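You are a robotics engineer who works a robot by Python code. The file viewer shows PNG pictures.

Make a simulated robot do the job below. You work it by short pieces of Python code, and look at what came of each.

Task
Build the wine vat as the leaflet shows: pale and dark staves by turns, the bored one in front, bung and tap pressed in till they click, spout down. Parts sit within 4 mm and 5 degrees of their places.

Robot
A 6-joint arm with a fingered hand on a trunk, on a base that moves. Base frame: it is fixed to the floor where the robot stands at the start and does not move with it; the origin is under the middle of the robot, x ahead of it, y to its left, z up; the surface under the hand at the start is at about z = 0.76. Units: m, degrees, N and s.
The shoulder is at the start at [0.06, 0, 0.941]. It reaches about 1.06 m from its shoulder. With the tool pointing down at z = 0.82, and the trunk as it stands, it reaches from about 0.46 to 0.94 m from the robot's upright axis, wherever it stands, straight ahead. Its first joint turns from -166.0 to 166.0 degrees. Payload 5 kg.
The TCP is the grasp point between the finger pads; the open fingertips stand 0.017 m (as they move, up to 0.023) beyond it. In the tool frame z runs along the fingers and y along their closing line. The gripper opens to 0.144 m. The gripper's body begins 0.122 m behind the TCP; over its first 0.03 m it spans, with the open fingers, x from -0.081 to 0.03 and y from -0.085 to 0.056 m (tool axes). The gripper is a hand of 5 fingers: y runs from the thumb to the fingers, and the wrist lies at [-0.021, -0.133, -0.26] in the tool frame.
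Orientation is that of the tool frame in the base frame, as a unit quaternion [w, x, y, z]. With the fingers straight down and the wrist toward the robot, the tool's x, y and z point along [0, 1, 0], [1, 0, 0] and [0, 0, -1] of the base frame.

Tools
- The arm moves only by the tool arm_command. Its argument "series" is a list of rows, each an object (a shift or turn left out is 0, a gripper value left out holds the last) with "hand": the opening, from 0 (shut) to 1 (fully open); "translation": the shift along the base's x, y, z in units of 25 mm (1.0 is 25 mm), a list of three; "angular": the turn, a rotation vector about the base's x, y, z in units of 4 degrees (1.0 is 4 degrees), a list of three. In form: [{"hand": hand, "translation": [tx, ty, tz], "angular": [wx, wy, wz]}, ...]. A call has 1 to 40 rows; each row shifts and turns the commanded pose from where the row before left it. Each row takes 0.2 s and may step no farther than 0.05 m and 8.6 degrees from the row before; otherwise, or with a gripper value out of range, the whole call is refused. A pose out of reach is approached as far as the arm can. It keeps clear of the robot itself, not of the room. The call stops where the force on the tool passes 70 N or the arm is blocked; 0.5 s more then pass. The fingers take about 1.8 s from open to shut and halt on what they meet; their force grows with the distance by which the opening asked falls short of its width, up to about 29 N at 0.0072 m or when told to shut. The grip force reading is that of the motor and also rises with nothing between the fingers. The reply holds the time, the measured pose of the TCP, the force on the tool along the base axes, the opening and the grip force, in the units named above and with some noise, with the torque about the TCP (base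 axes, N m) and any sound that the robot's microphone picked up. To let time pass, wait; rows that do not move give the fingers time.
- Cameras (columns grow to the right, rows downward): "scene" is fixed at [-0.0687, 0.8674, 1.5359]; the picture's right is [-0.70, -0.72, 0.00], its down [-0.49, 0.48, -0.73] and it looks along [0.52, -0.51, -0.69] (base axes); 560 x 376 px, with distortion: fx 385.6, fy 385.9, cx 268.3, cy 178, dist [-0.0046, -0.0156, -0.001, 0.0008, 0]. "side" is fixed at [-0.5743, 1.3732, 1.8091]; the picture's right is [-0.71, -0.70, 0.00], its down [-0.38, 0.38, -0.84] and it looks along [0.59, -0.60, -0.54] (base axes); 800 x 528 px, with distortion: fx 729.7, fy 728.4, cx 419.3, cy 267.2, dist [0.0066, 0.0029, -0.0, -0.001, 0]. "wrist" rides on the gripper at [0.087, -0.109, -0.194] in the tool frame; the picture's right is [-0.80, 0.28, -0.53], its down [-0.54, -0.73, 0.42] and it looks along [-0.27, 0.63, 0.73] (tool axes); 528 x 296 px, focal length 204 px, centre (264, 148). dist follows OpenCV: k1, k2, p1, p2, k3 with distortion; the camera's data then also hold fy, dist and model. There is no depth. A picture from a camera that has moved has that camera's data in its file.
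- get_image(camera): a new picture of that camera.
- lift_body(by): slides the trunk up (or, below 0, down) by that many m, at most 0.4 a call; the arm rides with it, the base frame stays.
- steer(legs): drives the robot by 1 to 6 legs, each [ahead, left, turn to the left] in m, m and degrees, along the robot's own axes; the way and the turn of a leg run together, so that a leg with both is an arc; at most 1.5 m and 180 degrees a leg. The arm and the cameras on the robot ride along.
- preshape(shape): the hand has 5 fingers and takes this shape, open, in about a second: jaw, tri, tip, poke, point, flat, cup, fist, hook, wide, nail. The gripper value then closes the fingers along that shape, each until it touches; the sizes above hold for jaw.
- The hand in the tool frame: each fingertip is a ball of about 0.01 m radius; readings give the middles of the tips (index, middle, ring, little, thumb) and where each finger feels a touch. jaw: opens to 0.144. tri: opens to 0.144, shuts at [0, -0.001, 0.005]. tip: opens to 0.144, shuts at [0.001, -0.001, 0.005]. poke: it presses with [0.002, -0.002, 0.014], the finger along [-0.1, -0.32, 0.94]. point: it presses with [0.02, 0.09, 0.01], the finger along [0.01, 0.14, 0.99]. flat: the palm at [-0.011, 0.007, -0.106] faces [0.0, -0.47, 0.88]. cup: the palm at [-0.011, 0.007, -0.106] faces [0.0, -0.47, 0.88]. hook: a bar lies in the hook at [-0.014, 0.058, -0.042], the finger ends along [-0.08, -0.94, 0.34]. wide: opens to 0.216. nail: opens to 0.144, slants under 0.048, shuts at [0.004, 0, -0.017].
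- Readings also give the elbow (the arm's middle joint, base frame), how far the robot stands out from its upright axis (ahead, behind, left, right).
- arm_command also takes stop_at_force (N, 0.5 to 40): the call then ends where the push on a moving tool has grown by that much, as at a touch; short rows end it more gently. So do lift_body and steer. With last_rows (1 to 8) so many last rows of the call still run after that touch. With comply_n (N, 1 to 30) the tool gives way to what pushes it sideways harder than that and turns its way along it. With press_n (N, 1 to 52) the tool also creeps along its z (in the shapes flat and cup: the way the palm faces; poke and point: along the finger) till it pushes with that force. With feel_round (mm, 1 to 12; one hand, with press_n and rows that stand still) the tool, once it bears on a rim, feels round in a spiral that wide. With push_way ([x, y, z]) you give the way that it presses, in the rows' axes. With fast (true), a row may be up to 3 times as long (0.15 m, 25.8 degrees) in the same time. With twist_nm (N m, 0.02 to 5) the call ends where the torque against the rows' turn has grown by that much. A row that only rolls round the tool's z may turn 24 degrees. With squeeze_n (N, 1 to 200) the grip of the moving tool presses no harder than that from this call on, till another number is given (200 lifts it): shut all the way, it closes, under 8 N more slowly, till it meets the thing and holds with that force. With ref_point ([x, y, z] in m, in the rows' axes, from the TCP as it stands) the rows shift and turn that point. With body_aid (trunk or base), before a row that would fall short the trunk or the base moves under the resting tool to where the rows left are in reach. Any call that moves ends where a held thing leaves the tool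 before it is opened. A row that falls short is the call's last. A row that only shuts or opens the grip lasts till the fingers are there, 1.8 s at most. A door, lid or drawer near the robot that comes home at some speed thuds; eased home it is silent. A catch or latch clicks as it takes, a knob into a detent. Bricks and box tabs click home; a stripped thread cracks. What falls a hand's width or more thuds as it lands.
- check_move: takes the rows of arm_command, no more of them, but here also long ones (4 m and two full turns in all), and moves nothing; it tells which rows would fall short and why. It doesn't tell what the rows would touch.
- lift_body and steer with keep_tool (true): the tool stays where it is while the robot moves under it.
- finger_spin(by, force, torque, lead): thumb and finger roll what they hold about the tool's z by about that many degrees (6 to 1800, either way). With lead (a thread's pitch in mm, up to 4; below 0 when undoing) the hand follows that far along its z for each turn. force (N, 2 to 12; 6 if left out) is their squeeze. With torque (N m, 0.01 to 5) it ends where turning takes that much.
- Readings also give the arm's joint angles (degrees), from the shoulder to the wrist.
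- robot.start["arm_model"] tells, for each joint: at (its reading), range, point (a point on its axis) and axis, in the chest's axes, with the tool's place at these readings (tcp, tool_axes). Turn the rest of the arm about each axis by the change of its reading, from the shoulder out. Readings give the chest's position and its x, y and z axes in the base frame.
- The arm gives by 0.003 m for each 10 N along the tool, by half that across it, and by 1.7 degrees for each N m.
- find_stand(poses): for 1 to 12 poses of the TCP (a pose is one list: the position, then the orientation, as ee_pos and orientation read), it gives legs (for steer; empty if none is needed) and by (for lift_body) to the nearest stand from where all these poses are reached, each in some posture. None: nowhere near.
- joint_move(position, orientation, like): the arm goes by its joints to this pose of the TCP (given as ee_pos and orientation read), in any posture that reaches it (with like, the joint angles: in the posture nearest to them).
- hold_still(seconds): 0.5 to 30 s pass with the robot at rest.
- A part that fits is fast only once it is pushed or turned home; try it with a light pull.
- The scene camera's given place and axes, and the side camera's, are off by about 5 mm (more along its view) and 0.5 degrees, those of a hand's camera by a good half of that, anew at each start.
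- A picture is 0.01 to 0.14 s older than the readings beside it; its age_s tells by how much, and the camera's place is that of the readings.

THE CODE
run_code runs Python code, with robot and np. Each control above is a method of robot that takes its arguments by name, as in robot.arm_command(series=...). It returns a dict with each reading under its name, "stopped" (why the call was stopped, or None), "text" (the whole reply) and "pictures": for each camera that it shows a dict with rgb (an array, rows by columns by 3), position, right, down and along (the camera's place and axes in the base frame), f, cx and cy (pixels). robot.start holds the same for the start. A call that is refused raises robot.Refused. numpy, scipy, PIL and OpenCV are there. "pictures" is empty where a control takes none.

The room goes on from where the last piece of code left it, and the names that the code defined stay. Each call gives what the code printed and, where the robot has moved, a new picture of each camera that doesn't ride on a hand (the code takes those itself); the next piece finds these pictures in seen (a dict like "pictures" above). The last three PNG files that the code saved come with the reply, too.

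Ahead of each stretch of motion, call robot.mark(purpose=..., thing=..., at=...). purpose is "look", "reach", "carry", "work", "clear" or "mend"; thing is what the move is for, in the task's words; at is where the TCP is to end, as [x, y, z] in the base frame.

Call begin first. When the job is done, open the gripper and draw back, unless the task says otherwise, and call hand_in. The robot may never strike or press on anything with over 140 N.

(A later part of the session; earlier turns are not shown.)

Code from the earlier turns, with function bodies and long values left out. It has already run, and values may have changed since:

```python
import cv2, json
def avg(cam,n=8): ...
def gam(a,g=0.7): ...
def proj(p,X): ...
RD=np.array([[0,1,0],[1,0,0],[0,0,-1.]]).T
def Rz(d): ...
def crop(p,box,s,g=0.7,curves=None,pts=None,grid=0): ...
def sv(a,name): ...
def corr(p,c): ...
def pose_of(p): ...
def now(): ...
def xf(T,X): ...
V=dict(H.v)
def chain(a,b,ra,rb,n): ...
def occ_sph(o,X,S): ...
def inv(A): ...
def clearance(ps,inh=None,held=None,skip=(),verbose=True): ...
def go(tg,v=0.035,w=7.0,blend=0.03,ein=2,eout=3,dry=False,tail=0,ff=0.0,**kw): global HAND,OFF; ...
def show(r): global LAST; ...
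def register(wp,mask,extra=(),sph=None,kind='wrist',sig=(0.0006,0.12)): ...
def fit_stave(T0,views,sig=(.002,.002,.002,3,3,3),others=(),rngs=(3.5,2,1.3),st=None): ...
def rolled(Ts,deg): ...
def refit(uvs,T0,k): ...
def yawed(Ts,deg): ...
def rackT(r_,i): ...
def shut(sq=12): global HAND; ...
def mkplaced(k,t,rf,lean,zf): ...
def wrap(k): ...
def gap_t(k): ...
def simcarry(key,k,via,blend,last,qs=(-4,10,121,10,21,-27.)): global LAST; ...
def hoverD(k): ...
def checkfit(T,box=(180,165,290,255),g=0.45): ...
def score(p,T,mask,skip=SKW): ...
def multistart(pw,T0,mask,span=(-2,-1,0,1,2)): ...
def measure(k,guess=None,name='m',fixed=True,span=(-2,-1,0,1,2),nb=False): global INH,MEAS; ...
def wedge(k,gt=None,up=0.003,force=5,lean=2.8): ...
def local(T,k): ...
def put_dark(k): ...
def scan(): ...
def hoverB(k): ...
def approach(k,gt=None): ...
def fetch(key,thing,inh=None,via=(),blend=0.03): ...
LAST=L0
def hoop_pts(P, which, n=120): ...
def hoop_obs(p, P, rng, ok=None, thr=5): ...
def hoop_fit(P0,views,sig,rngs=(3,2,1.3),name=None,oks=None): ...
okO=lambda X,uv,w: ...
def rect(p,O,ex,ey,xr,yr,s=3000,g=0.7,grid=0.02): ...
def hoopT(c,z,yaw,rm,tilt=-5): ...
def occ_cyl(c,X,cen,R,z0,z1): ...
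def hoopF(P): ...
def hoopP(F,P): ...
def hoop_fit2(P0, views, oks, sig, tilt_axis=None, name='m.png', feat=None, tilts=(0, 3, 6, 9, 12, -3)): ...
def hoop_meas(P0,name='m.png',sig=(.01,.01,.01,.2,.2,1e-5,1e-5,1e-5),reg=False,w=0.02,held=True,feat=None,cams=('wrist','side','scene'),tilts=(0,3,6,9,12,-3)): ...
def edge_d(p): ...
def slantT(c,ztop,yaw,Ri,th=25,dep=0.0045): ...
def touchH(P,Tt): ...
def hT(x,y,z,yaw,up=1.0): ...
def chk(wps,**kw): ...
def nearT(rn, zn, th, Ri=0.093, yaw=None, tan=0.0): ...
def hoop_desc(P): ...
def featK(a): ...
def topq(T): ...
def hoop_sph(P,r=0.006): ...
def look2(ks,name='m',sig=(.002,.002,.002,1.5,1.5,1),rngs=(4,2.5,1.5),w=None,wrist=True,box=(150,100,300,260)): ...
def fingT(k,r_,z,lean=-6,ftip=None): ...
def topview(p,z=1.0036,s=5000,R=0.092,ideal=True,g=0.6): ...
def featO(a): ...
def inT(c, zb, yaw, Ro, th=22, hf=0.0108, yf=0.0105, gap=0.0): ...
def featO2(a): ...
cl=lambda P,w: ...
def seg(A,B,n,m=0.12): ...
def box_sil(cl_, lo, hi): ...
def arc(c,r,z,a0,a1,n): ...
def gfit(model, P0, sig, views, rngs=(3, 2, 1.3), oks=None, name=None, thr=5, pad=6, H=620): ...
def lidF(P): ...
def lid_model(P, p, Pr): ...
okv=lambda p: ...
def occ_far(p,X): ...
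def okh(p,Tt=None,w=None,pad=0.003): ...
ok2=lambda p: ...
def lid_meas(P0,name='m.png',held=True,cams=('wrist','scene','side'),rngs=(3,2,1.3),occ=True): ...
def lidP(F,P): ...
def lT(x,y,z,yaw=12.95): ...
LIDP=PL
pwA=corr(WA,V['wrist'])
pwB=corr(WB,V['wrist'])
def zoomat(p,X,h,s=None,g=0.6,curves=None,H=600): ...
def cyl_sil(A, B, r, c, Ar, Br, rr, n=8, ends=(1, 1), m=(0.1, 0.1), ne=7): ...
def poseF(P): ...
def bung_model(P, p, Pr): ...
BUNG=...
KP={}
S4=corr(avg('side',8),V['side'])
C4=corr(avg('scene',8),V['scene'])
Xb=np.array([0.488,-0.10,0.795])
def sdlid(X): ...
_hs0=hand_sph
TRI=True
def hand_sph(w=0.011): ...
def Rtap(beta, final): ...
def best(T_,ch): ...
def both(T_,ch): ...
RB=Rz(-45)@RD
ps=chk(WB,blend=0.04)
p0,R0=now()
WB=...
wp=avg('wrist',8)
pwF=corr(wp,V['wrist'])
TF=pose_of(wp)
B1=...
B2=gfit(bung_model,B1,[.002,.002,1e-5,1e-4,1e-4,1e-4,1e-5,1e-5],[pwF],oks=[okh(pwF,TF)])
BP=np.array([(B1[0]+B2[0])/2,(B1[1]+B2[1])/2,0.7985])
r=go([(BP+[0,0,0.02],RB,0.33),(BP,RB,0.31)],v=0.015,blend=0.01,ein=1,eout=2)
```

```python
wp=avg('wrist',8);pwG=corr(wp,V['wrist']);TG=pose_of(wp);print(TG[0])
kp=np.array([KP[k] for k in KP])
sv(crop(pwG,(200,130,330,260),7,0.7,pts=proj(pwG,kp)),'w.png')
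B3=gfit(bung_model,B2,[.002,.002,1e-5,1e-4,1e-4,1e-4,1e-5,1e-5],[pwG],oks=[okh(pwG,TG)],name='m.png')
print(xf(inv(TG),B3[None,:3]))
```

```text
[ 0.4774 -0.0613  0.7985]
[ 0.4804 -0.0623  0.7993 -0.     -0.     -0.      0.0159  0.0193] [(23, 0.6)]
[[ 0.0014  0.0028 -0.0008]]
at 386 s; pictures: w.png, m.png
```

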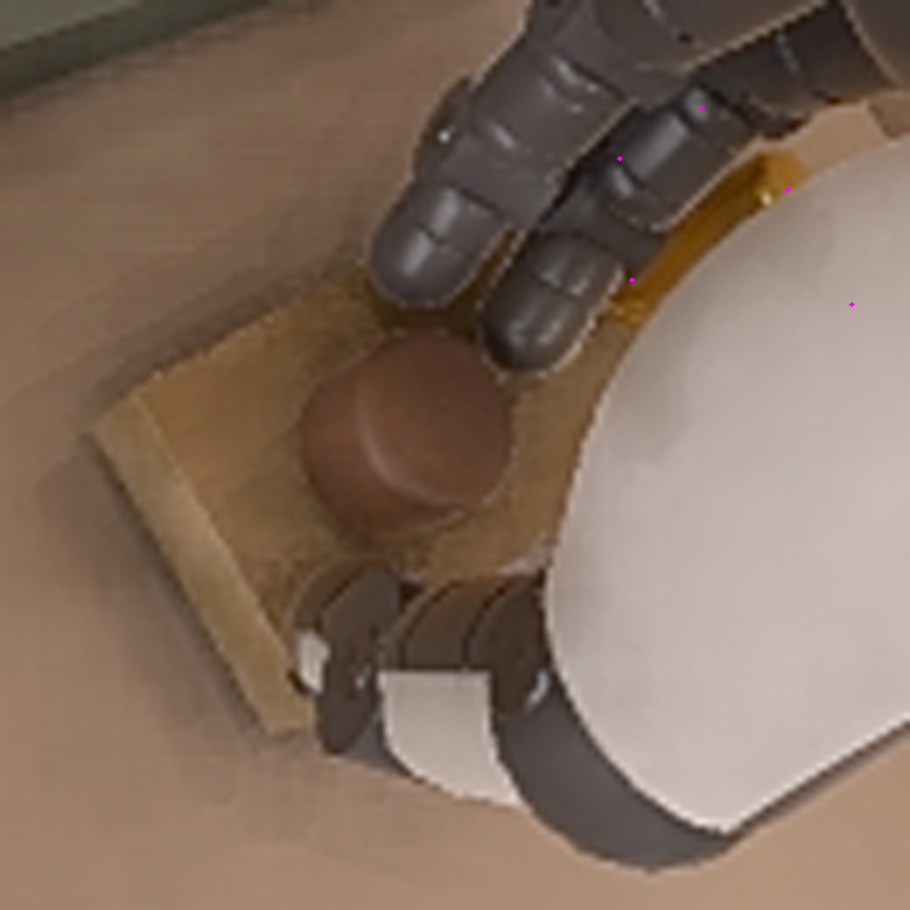

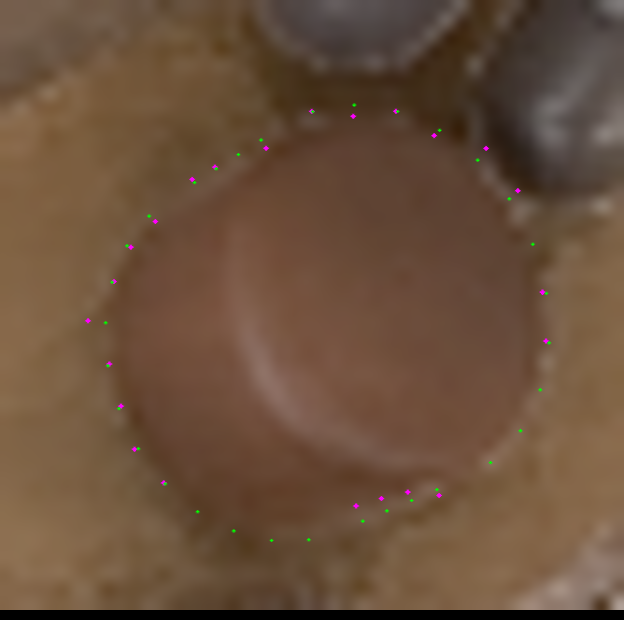

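```python
d=np.array([0.4807,-0.0625,0.7985])-TG[0]-0.0005*TG[1][:,1]
r=robot.arm_command(series=[{'hand':0.27,'translation':(d/0.025).tolist()},{'hand':0.24},{'hand':0.0}],squeeze_n=22);HAND=0.0;show(r)
print(LAST['fingertips'],now()[0])
wp=avg('wrist',8);pwG=corr(wp,V['wrist']);TG=pose_of(wp)
sv(crop(pwG,(200,130,330,260),7,0.7,pts=proj(pwG,kp)),'w.png')
```

```text
t=387.6  ee_pos=[0.4817, -0.0633, 0.799] contact=[-2.0, 0.8, 0.1] ft_torq=[0.04, -0.03, 0.01] gripper=0.0277 finger_=21.9 joint a=[-2.9, 9.5, 0.0, 144.6, -99.8, 30.7, 125.8]
   mean force: [-0.69, 0.75, 0.6] | touch: [[0.0077, 0.0136, 0.0046], [-0.0092, 0.0152, 0.0053], -, -, [-0.0003, -0.0142, 0.0042]]
[[0.012, 0.0202, 0.0051], [-0.0118, 0.0217, 0.0053], [-0.0345, -0.0099, -0.0821], [-0.0515, -0.0117, -0.0905], [0.001, -0.022, 0.0026]] [ 0.4811 -0.0612  0.7985]
at 388 s; pictures: scene, side, w.png
```

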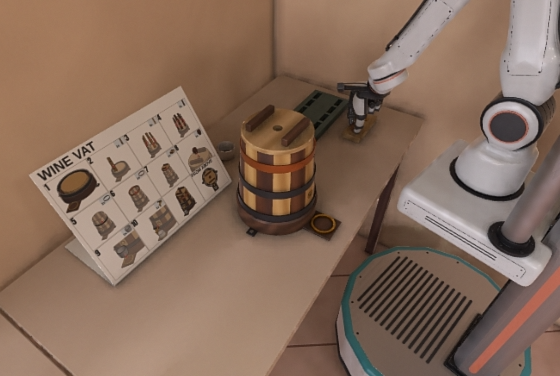

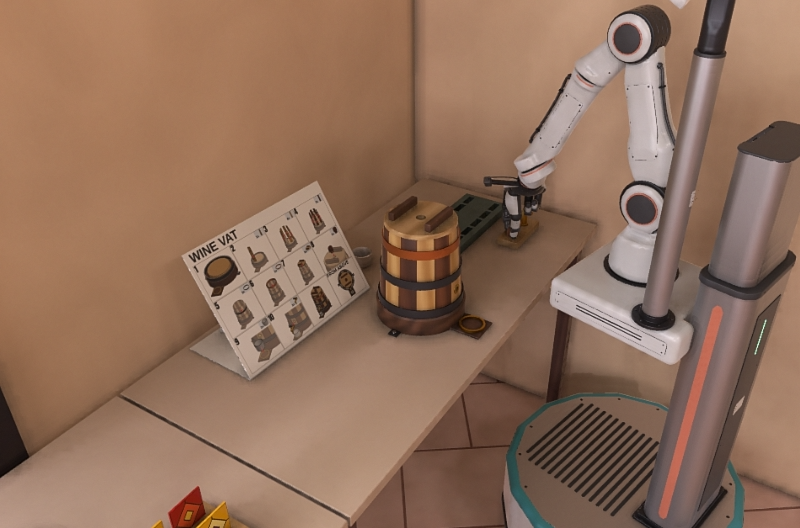

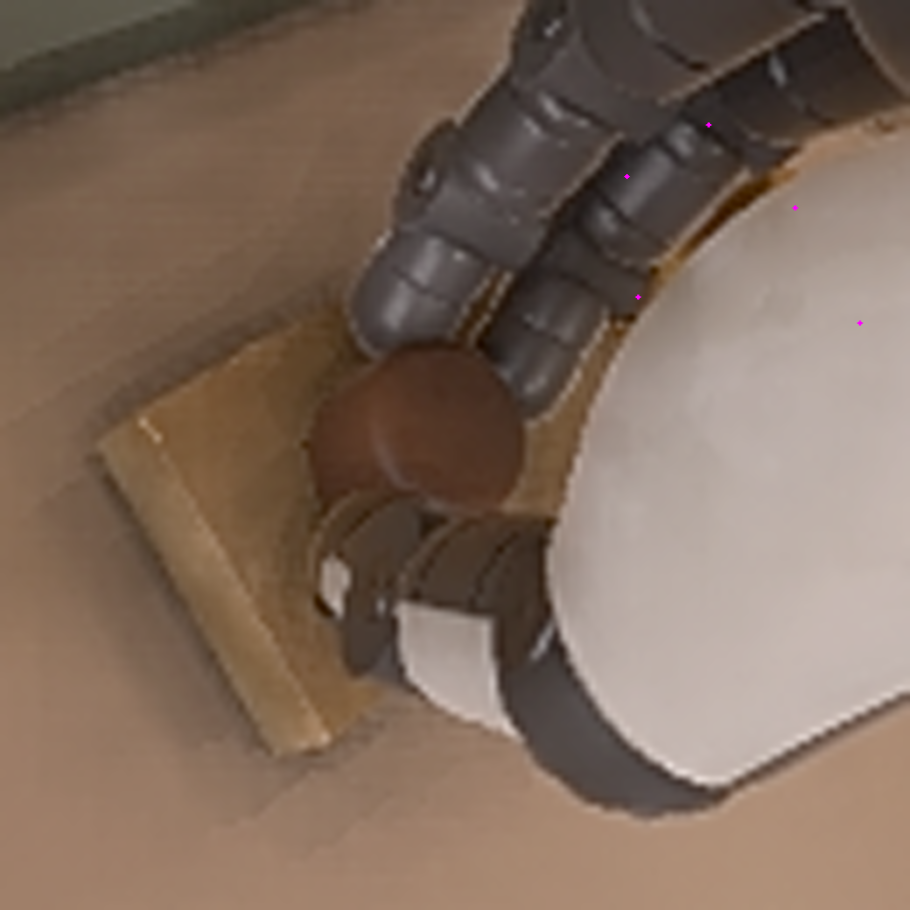

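```python
def hand_sph(w=0.011):
    S=_hs0(w);h=w/2+0.009;S=S[12:]
    k=max(0.0,1-h/0.09)
    for x in ((-.0122,.012) if TRI else (0.001,)):
        a=[x,h,0.005];b=[x,h+0.012+0.026*k,-0.022];c=[x,0.058+0.35*h,-0.055];d=[x if TRI else .011,0.045,-0.10]
        S=np.vstack([S,chain(a,b,.0095,.0105,6),chain(b,c,.0105,.012,5),chain(c,d,.012,.014,5)])
    return S
p0,R0=now();RL=Rz(-68)@RD
HB=np.array([LIDP[0],LIDP[1],1.0142])
WB=[(p0+[0,0,0.06],R0),([0.49,0.02,0.98],Rz(-50)@RD),([0.465,0.20,1.09],Rz(-62)@RD),(HB+[0,-0.03,0.075],RL),(HB+[0,0,0.062],RL)]
ps=chk(WB,blend=0.035,ein=5);clearance(ps,inh=(np.zeros(3),np.eye(3)),held=np.array([[0,0,.04],[.016,0,.02],[-.016,0,.02],[0,.016,.02],[0,-.016,.02]]),skip=('holder','tap'))
```

```text
n=21 err=0.0000 minsv=0.052 margin=2 maxstep=9 end=[-56.  18.  85. -72. 122.  84.]
every row is in reach
fingertips at the last pose, as now bent (base frame): [[0.458, 0.332, 1.072], [0.436, 0.321, 1.072], [0.403, 0.343, 1.159], [0.388, 0.338, 1.168], [0.432, 0.367, 1.074]]
table:22/table:0 table:27/table:4 table:38/table:15 table:55/table:32 table:77/table:54 table:102/table:79 rack:123/table:107 rack:146/rack:132 lid:163/rack:153 lid:170/rack:173 lid:154/lid:187 lid:131/lid:161 lid:113/p3:134 lid:100/p3:110 lid:85/lid:88 lid:71/lid:71 lid:60/lid:47 lid:50/lid:35 lid:47/lid:34 lid:44/lid:31 lid:40/lid:25 lid:36/lid:22
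at 388 s; pictures: scene, side
```

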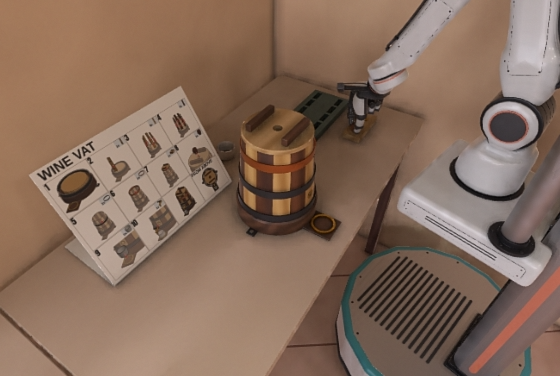

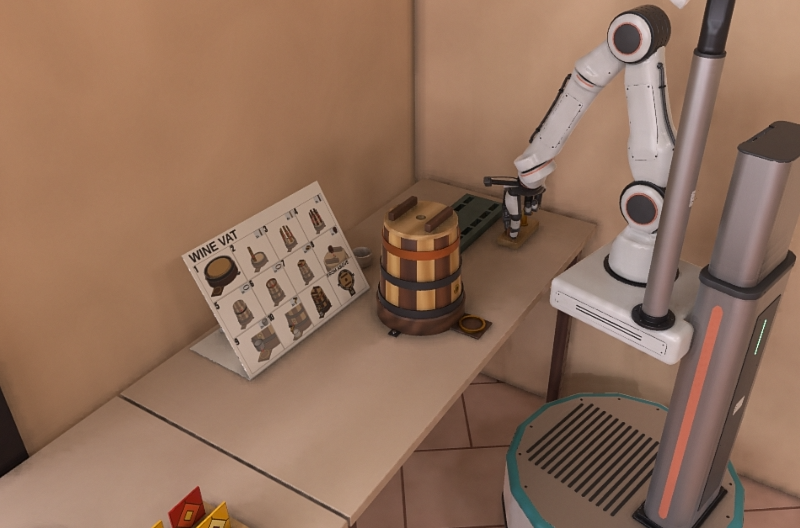

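```python
robot.mark(purpose='carry',thing='bung',at=[0.438,0.3474,1.033])
r=go(WB,blend=0.035,ein=5)
wp=avg('wrist',8);pwH=corr(wp,V['wrist']);TH=pose_of(wp);print(TH[0])
sv(cv2.resize(gam(pwH['rgb'],0.7),None,fx=3,fy=3,interpolation=cv2.INTER_CUBIC),'w.png')
S5=corr(avg('side',8),V['side']);C5=corr(avg('scene',8),V['scene'])
sv(np.hstack([zoomat(p,HB+[0,0,0.035],0.06,H=600) for p in (pwH,S5,C5)]),'b.png')
sv(np.hstack([zoomat(p,Xb,0.07,H=500) for p in (S4,S5,C4,C5)]),'c.png')
```

```text
t=392.3  ee_pos=[0.4379, 0.3463, 1.0761] contact=[0.2, -0.1, -0.5] ft_torq=[0.03, 0.0, 0.0] gripper=0.0246 finger_=21.8 joint a=[-56.3, 17.9, 0.0, 85.4, -72.3, 122.0, 83.6]
   touch: [[0.0076, 0.0142, 0.0045], [-0.0088, 0.0151, 0.0046], -, -, [-0.0009, -0.0132, 0.0044]]
   off target mm [-0.8  0.6  0. ] deg [-0.08  0.05  0.13]
[0.4372 0.3481 1.0762]
at 392 s; pictures: scene, side, w.png, b.png, c.png
```

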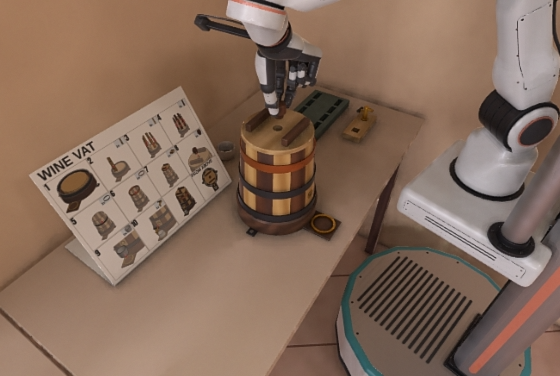

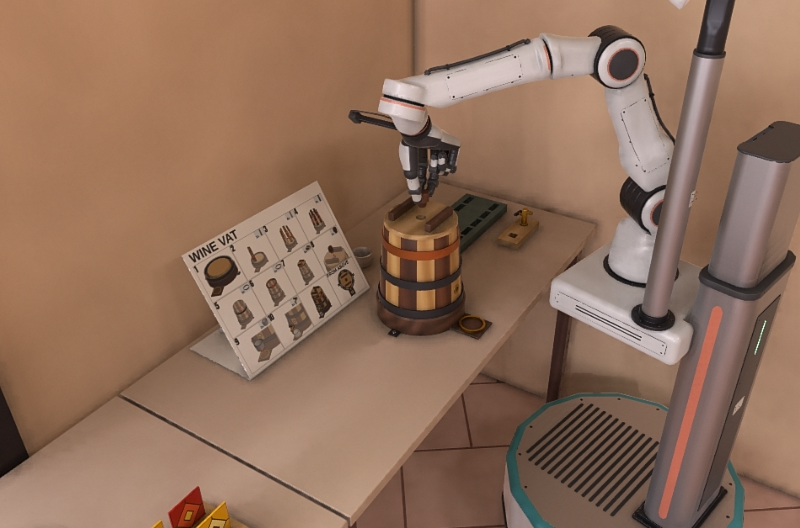

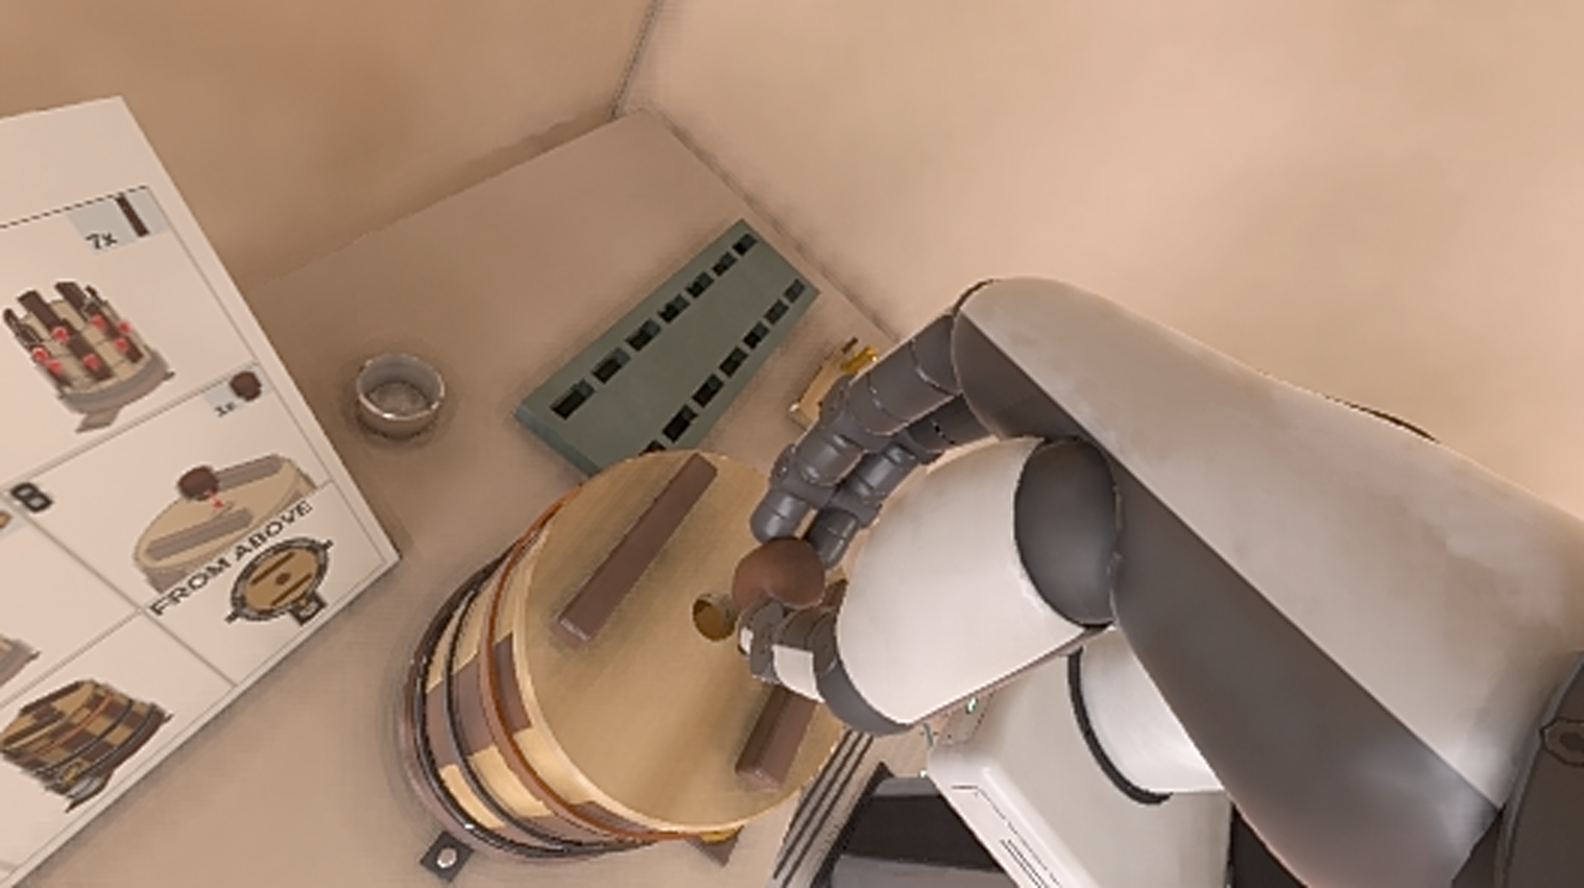

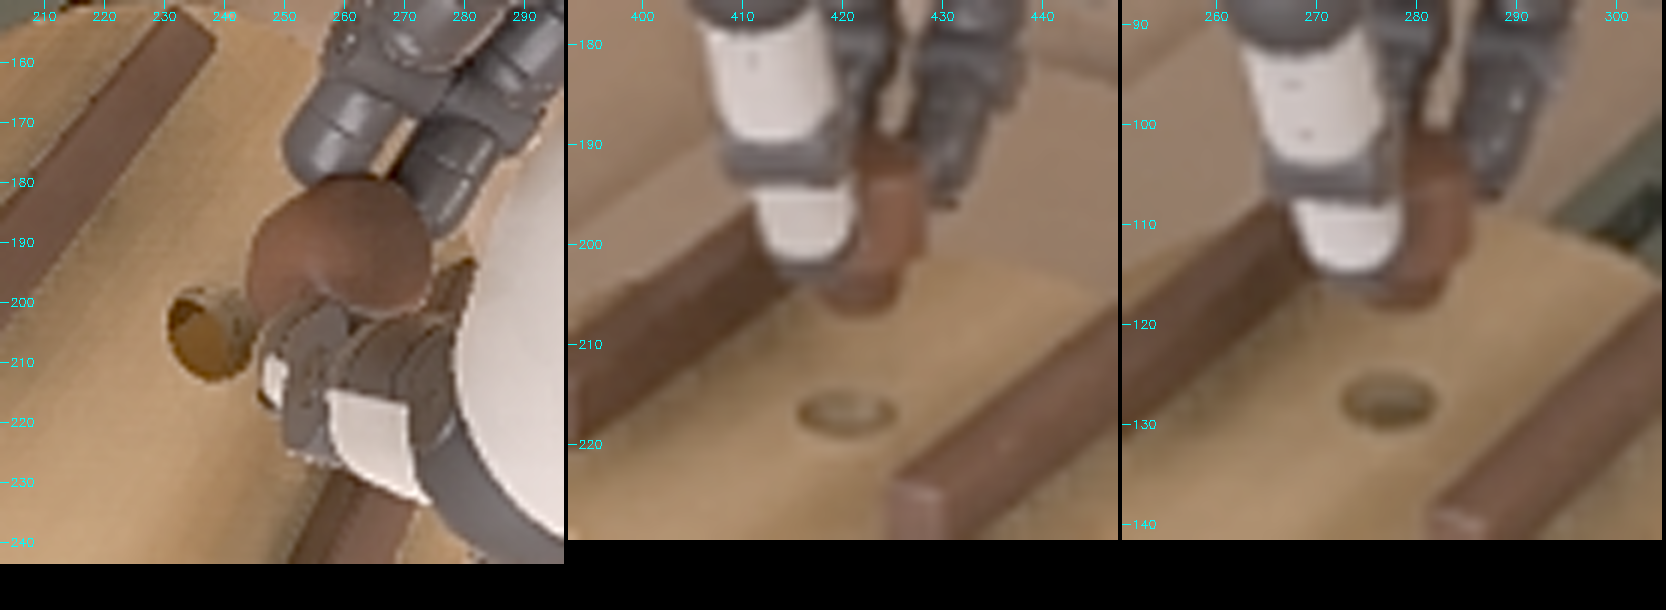

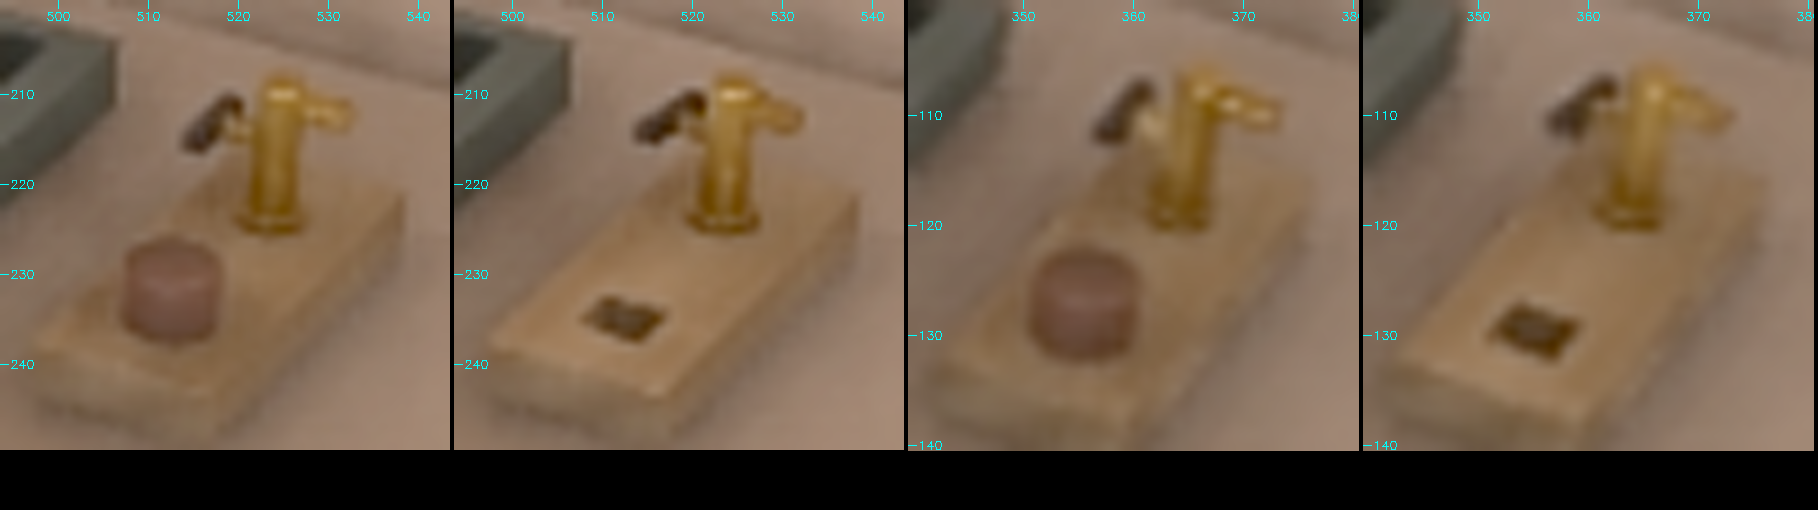

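```python
L2,_=lid_meas(LIDP,name='l.png',held=True,cams=('wrist',),occ=False)
L3,_=lid_meas(LIDP,name=None,held=False,cams=('wrist',),occ=False)
L4,_=lid_meas(LIDP,name=None,held=True,cams=('wrist','scene','side'),occ=False)
def bung2(P,p,Pr):
    F_=poseF(P);c=xf(inv(F_),p['position'][None])[0]
    S=cyl_sil([0,0,-P[7]],[0,0,0],P[6],c,np.array([0,0,-Pr[7]]),np.zeros(3),Pr[6],n=4,m=(.2,.2),ne=12)
    if np.linalg.norm(c)>0.5:
        S+=cyl_sil([0,0,-P[7]-P[9]],[0,0,-P[7]],P[8],c,np.array([0,0,-Pr[7]-Pr[9]]),np.array([0,0,-Pr[7]]),Pr[8],n=2,m=(.1,.7),ne=9,ends=(1,0))
    return xf(F_,np.vstack([s[0] for s in S])),xf(F_,np.vstack([s[1] for s in S]))
P0=np.array([*(TH[0]+[0,0,0.0008]),0,0,0,0.0159,0.0193,0.0105,0.014])
def okb(p):
    S=np.hstack([xf(TH,np.array(LAST['fingertips'])[[4]]),[[0.0125]]]);S=np.vstack([S,np.hstack([xf(TH,chain([0,-.022,.003],[0,-.05,-.04],.012,.016,6)[:,:3] if isinstance(chain([0,0,0],[1,1,1],1,1,2),np.ndarray) else np.array(chain([0,-.022,.003],[0,-.05,-.04],.012,.016,6))[:,:3]),np.full((6,1),0.014)])])
    return lambda X:~occ_sph(p['position'],X,S)
BH=gfit(bung2,P0,[.002,.002,.002,1e-4,2,2,1e-5,1e-5,.001,.003],[pwH,S5,C5],oks=[okb(p) for p in (pwH,S5,C5)],name='m.png',rngs=(2,1.5,1.2))
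print(xf(inv(TH),BH[None,:3]))
BH1=gfit(bung_model,P0[:8],[.002,.002,1e-5,1e-4,1e-4,1e-4,1e-5,1e-5],[pwH],oks=[okb(pwH)],rngs=(2,1.5,1.2));print(xf(inv(TH),BH1[None,:3]))
BH0=gfit(bung_model,B3,[.002,.002,1e-5,1e-4,1e-4,1e-4,1e-5,1e-5],[pwG],oks=[okh(pwG,TG,pad=-0.004)],rngs=(2,1.5,1.2));print(xf(inv(TG),BH0[None,:3]))
```

```text
[ 0.437   0.349   1.0151 12.6288 -2.021   1.0438  0.082   0.0113  0.0414  0.0544  0.0491  0.0193] [(74, 0.33)]
[ 0.4368  0.3486  1.0147 12.6026  0.0544  0.0344  0.082   0.0113  0.0414  0.0544  0.0491  0.0193] [(74, 0.47)]
[ 0.4369  0.3487  1.0153 12.293  -0.0406 -0.1033  0.082   0.0113  0.0414  0.0544  0.0491  0.0193] [(73, 0.45), (114, 0.29), (113, 0.29)]
[ 0.4368  0.3468  1.0777 -0.      0.9501 -1.8549  0.0159  0.0193  0.0096  0.0136] [(21, 0.31), (26, 0.38), (25, 0.24)]
[[-0.0009  0.0011 -0.0015]]
[ 0.4364  0.3458  1.077  -0.      0.     -0.      0.0159  0.0193] [(21, 0.34)]
[[-0.0015  0.0018 -0.0008]]
[ 0.4819 -0.0633  0.7993 -0.     -0.     -0.      0.0159  0.0193] [(16, 0.32)]
[[-0.001   0.002  -0.0007]]
at 392 s; pictures: l.png, m.png
```

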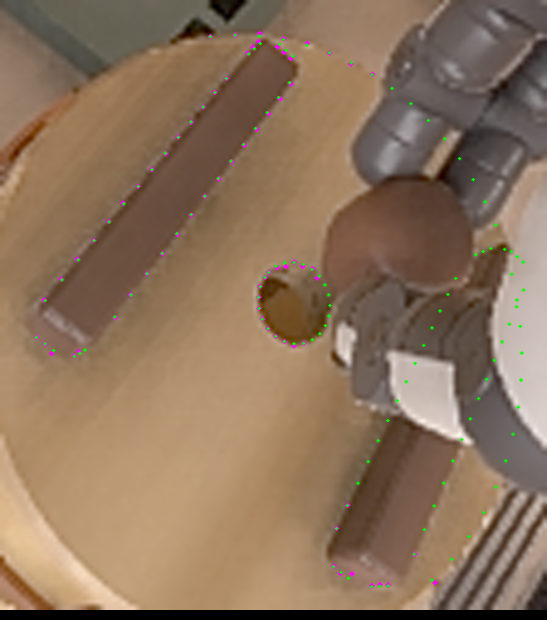

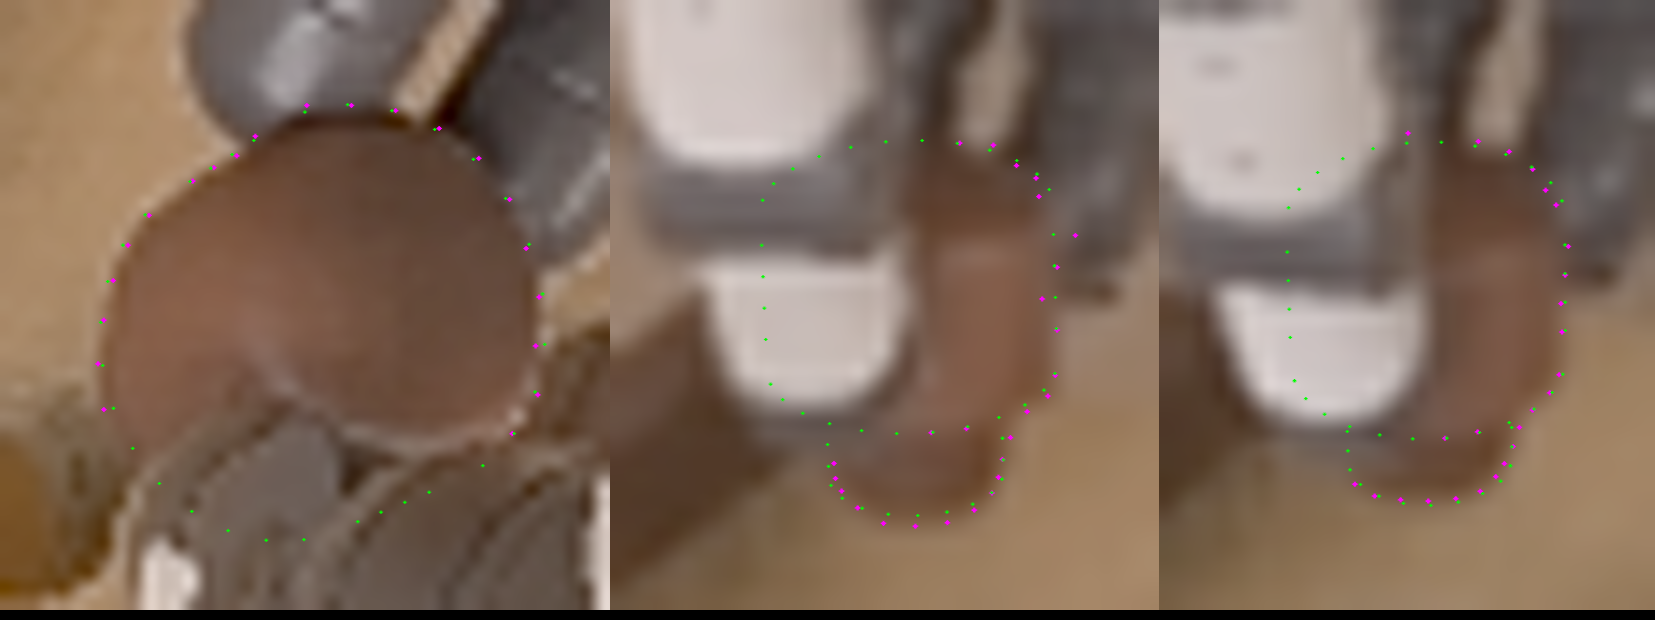

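```python
HOLE=np.array([0.4368,0.3485,1.0145])
BI=np.array([-0.0013,0.0018,0.032])   # shank tip in the tool frame
RL=TH[1]
pt=HOLE-RL@BI
r=go([(pt+[0,0,0.003],RL)],v=0.012,ein=1,eout=2)
wp=avg('wrist',8);pwI=corr(wp,V['wrist']);TI=pose_of(wp);print(TI[0],xf(TI,BI[None])-HOLE)
L5,_=lid_meas(L3,name='l.png',held=False,cams=('wrist',),occ=False)
S6=corr(avg('side',8),V['side']);C6=corr(avg('scene',8),V['scene'])
sv(np.hstack([zoomat(p,HB+[0,0,0.02],0.04,H=600) for p in (pwI,S6,C6)]),'b.png')
```

```text
t=393.4  ee_pos=[0.4397, 0.3484, 1.0488] contact=[1.6, 0.0, -0.5] ft_torq=[0.0, -0.02, 0.04] gripper=0.0246 finger_=22.0 joint a=[-56.3, 18.9, 0.0, 87.8, -69.4, 117.4, 88.0]
   touch: [[0.008, 0.014, 0.0048], [-0.0084, 0.0147, 0.005], -, -, [-0.0006, -0.0128, 0.0042]]
   off target mm [ 0.8 -2.6 -0.4] deg [ 0.02 -0.01 -0.09]
[0.4381 0.3481 1.0491] [[ 0.0008 -0.0026  0.0026]]
[ 0.4371  0.347   1.0148 12.3501  0.0544  0.0344  0.082   0.0113  0.0414  0.0544  0.0491  0.0193] [(56, 0.4)]
at 393 s; pictures: scene, side, l.png, b.png
```

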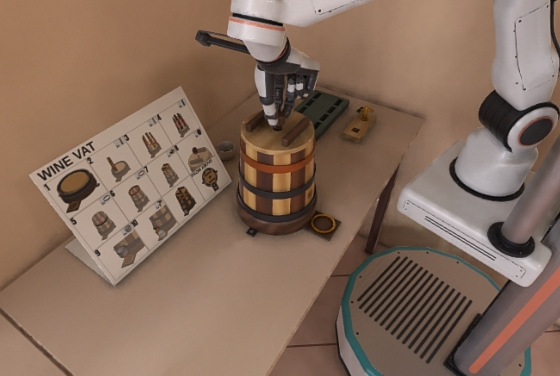

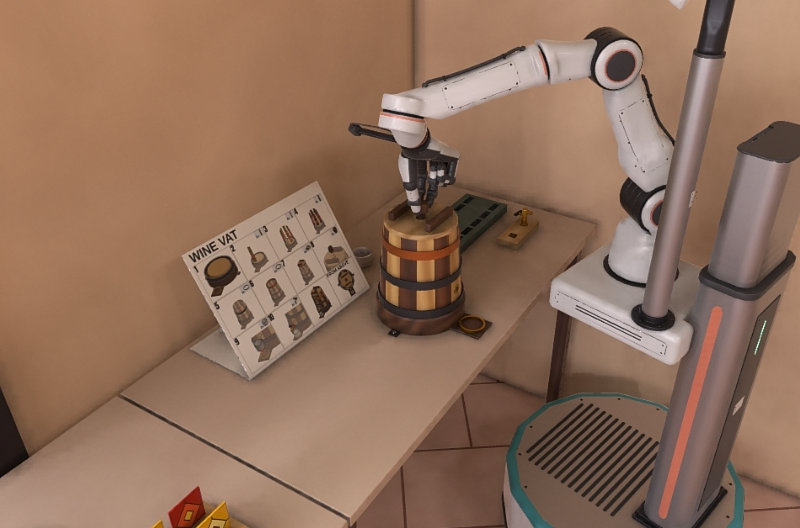

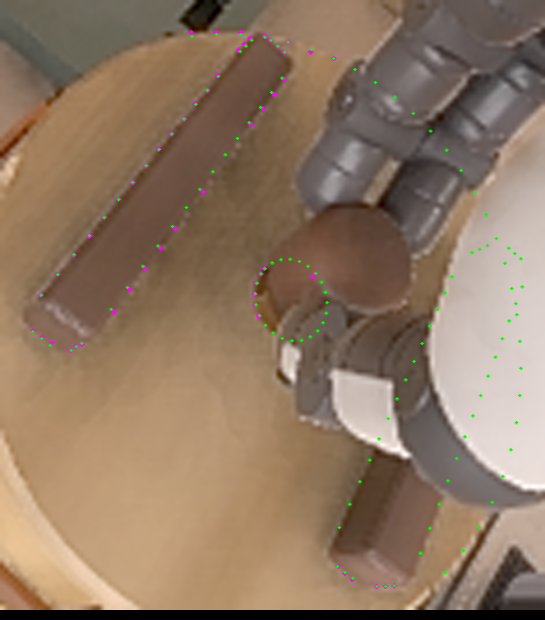

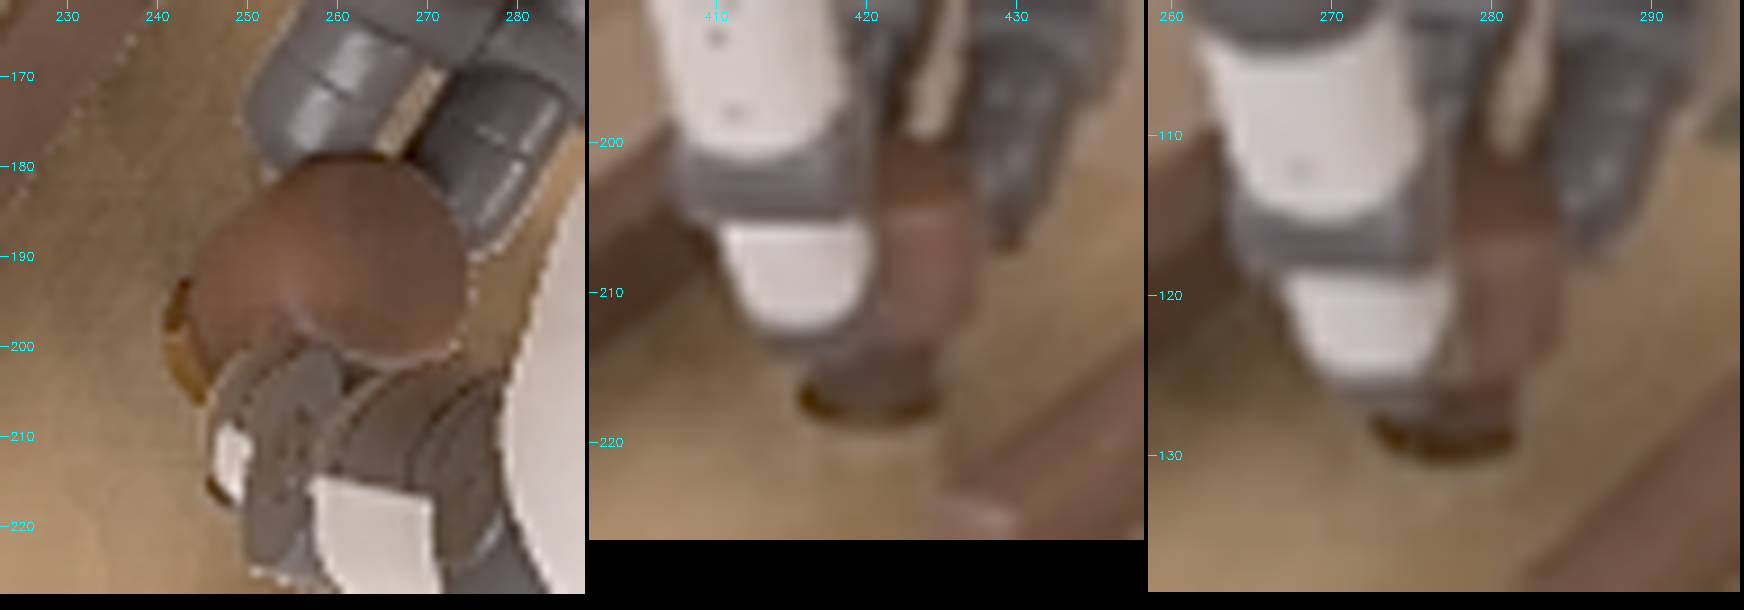

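```python
robot.mark(purpose='work',thing='bung',at=[0.4375,0.349,1.032])
rows=[{'hand':0.0,'translation':[-0.0005/0.025,0.001/0.025,-0.002/0.025]}]+[{'hand':0.0,'translation':[0,0,-0.003/0.025]}]*4+[{'hand':0.0,'translation':[0,0,-0.002/0.025]}]*6
r=robot.arm_command(series=rows,stop_at_force=18);print(r['text']);show(r)
wp=avg('wrist',8);pwJ=corr(wp,V['wrist']);TJ=pose_of(wp);print(TJ[0])
S6=corr(avg('side',8),V['side']);C6=corr(avg('scene',8),V['scene'])
sv(np.hstack([zoomat(p,HB+[0,0,0.02],0.04,H=600) for p in (pwJ,S6,C6)]),'b.png')
```

```text
clock: 396.4
ee_pos: [0.4389, 0.3502, 1.0331]
orientation: [0.003, 0.983, 0.185, 0.001]
contact_force: [-0.4, 1.1, 3.4]
ft_torque: [-0.06, -0.01, 0.0]
gripper_width: 0.0254
finger_force: 22.0
shape: tri
fingertips: [[0.012, 0.0202, 0.0051], [-0.0121, 0.0211, 0.0043], [-0.0371, -0.0061, -0.093], [-0.0534, -0.0071, -0.0995], [0.0007, -0.0219, 0.003]]
touch: [[0.0089, 0.0132, 0.0057], [-0.0096, 0.015, 0.0054], -, -, [-0.001, -0.0143, 0.0048]]
joint angles: [-56.4, 20.0, 0.0, 88.6, -68.2, 115.5, 90.5]
elbow: [0.1457, 0.1301, 1.3876]
joints allow a turn about the tool's z of: [110.0, -100.0]
trunk travel left (down, up): [-0.478, 0.112]
robot x, y, heading: [-0.0005, -0.0022, -0.2]
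stands out: [0.492, 0.319, 0.533, 0.319]
chest position: [-0.0004, 0.0027, 1.0692]
chest axes: [[1.0, 0.0, -0.0004], [0.0, 1.0, -0.0016], [0.0004, 0.0016, 1.0]]
heard: snap
stopped in row 11: the force on the tool changed by as much as was asked; the commanded pose now lies on the row's line, as far along as the tool got
t=396.4 STOP:stopped in row 11: the force on the tool changed by as much as was ask ee_pos=[0.4389, 0.3502, 1.0331] contact=[-0.4, 1.1, 3.4] ft_torq=[-0.06, -0.01, 0.0] gripper=0.0254 finger_=22.0 joint a=[-56.4, 20.0, 0.0, 88.6, -68.2, 115.5, 90.5]
   touch: [[0.0089, 0.0132, 0.0057], [-0.0096, 0.015, 0.0054], -, -, [-0.001, -0.0143, 0.0048]] | heard: snap
[0.4385 0.3509 1.0342]
at 396 s; pictures: scene, side, b.png
```

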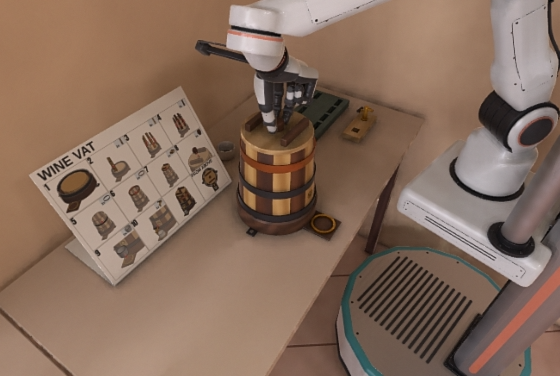

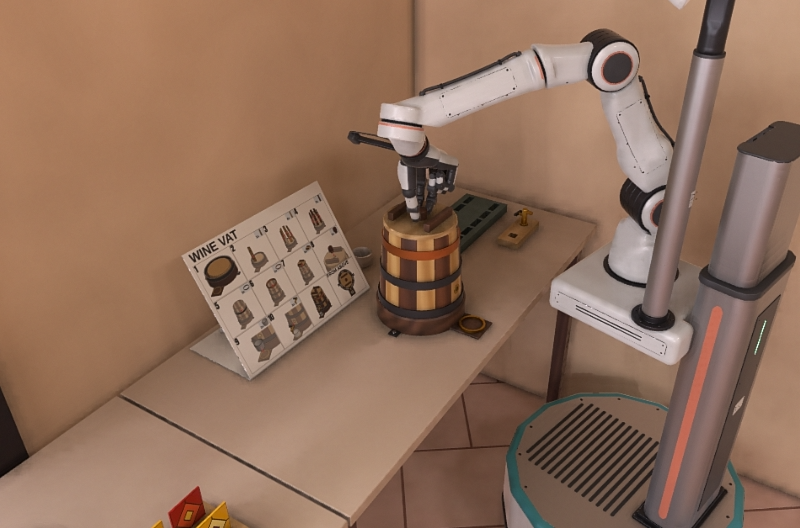

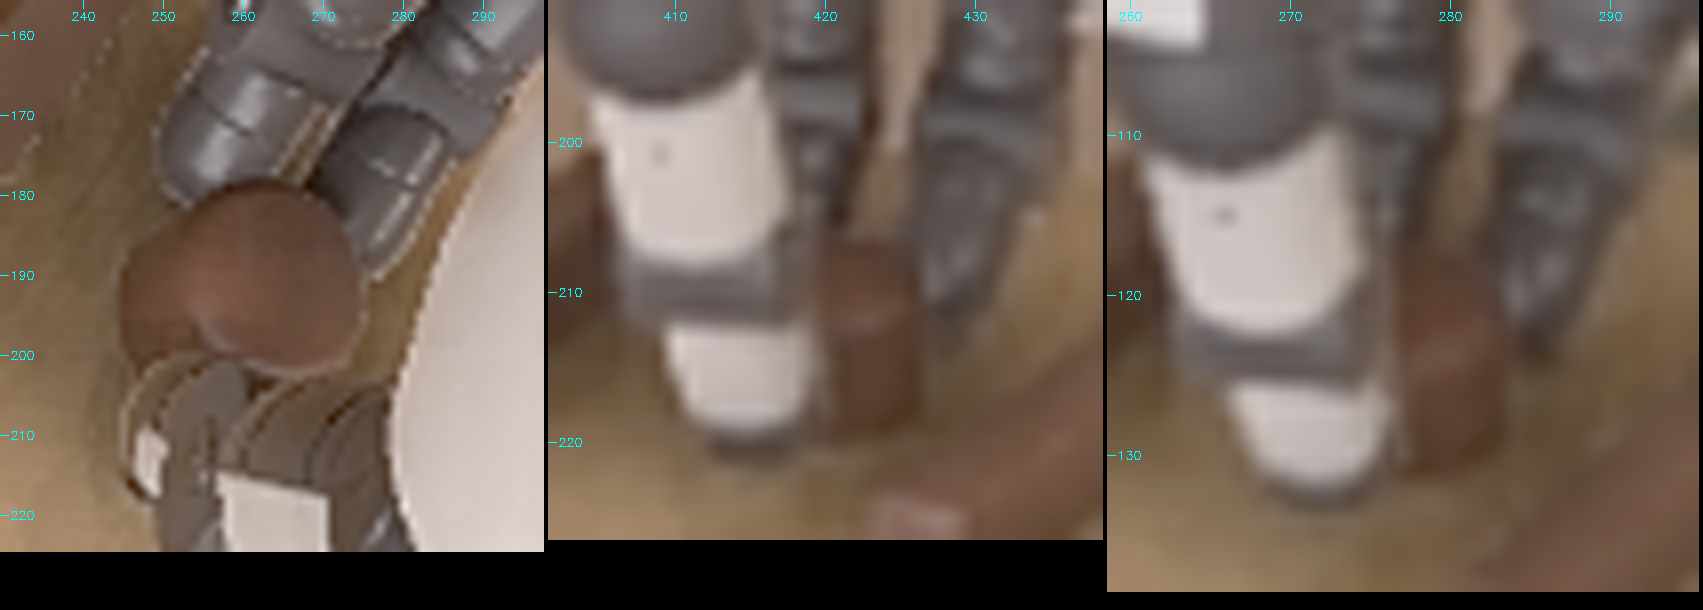

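```python
L6,_=lid_meas(L5,name=None,held=False,cams=('wrist','scene','side'),occ=False)
r=robot.arm_command(series=[{'hand':0.0,'translation':[0,0,0.002/0.025]}]*2+[{'hand':0.0}]*3,stop_at_force=8);show(r)
L7,TK=lid_meas(L6+np.r_[0,0,0.0015,np.zeros(9)],name='l.png',held=True,cams=('wrist','scene','side'),occ=False);print(TK[0])
```

```text
[ 0.4378  0.3484  1.0153 11.3102  0.0544  0.0344  0.082   0.0113  0.0414  0.0544  0.0491  0.0193] [(47, 0.53), (69, 0.32), (72, 0.48)]
t=397.6  ee_pos=[0.4392, 0.3506, 1.0344] contact=[0.5, 0.4, -3.2] ft_torq=[-0.03, -0.02, 0.03] gripper=0.025 finger_=21.8 joint a=[-56.4, 19.9, 0.0, 88.5, -68.3, 115.8, 90.2]
   mean force: [0.2, -0.13, -2.95] | touch: [[0.0084, 0.014, 0.0051], [-0.0093, 0.0149, 0.0039], -, -, [-0.0009, -0.014, 0.0039]]
[ 0.4385  0.3481  1.0158 11.373   0.0353  0.8492  0.082   0.0113  0.0414  0.0544  0.0491  0.0193] [(49, 0.52), (66, 0.31), (71, 0.5)]
[0.4392 0.3506 1.0343]
at 398 s; pictures: scene, side, l.png
```

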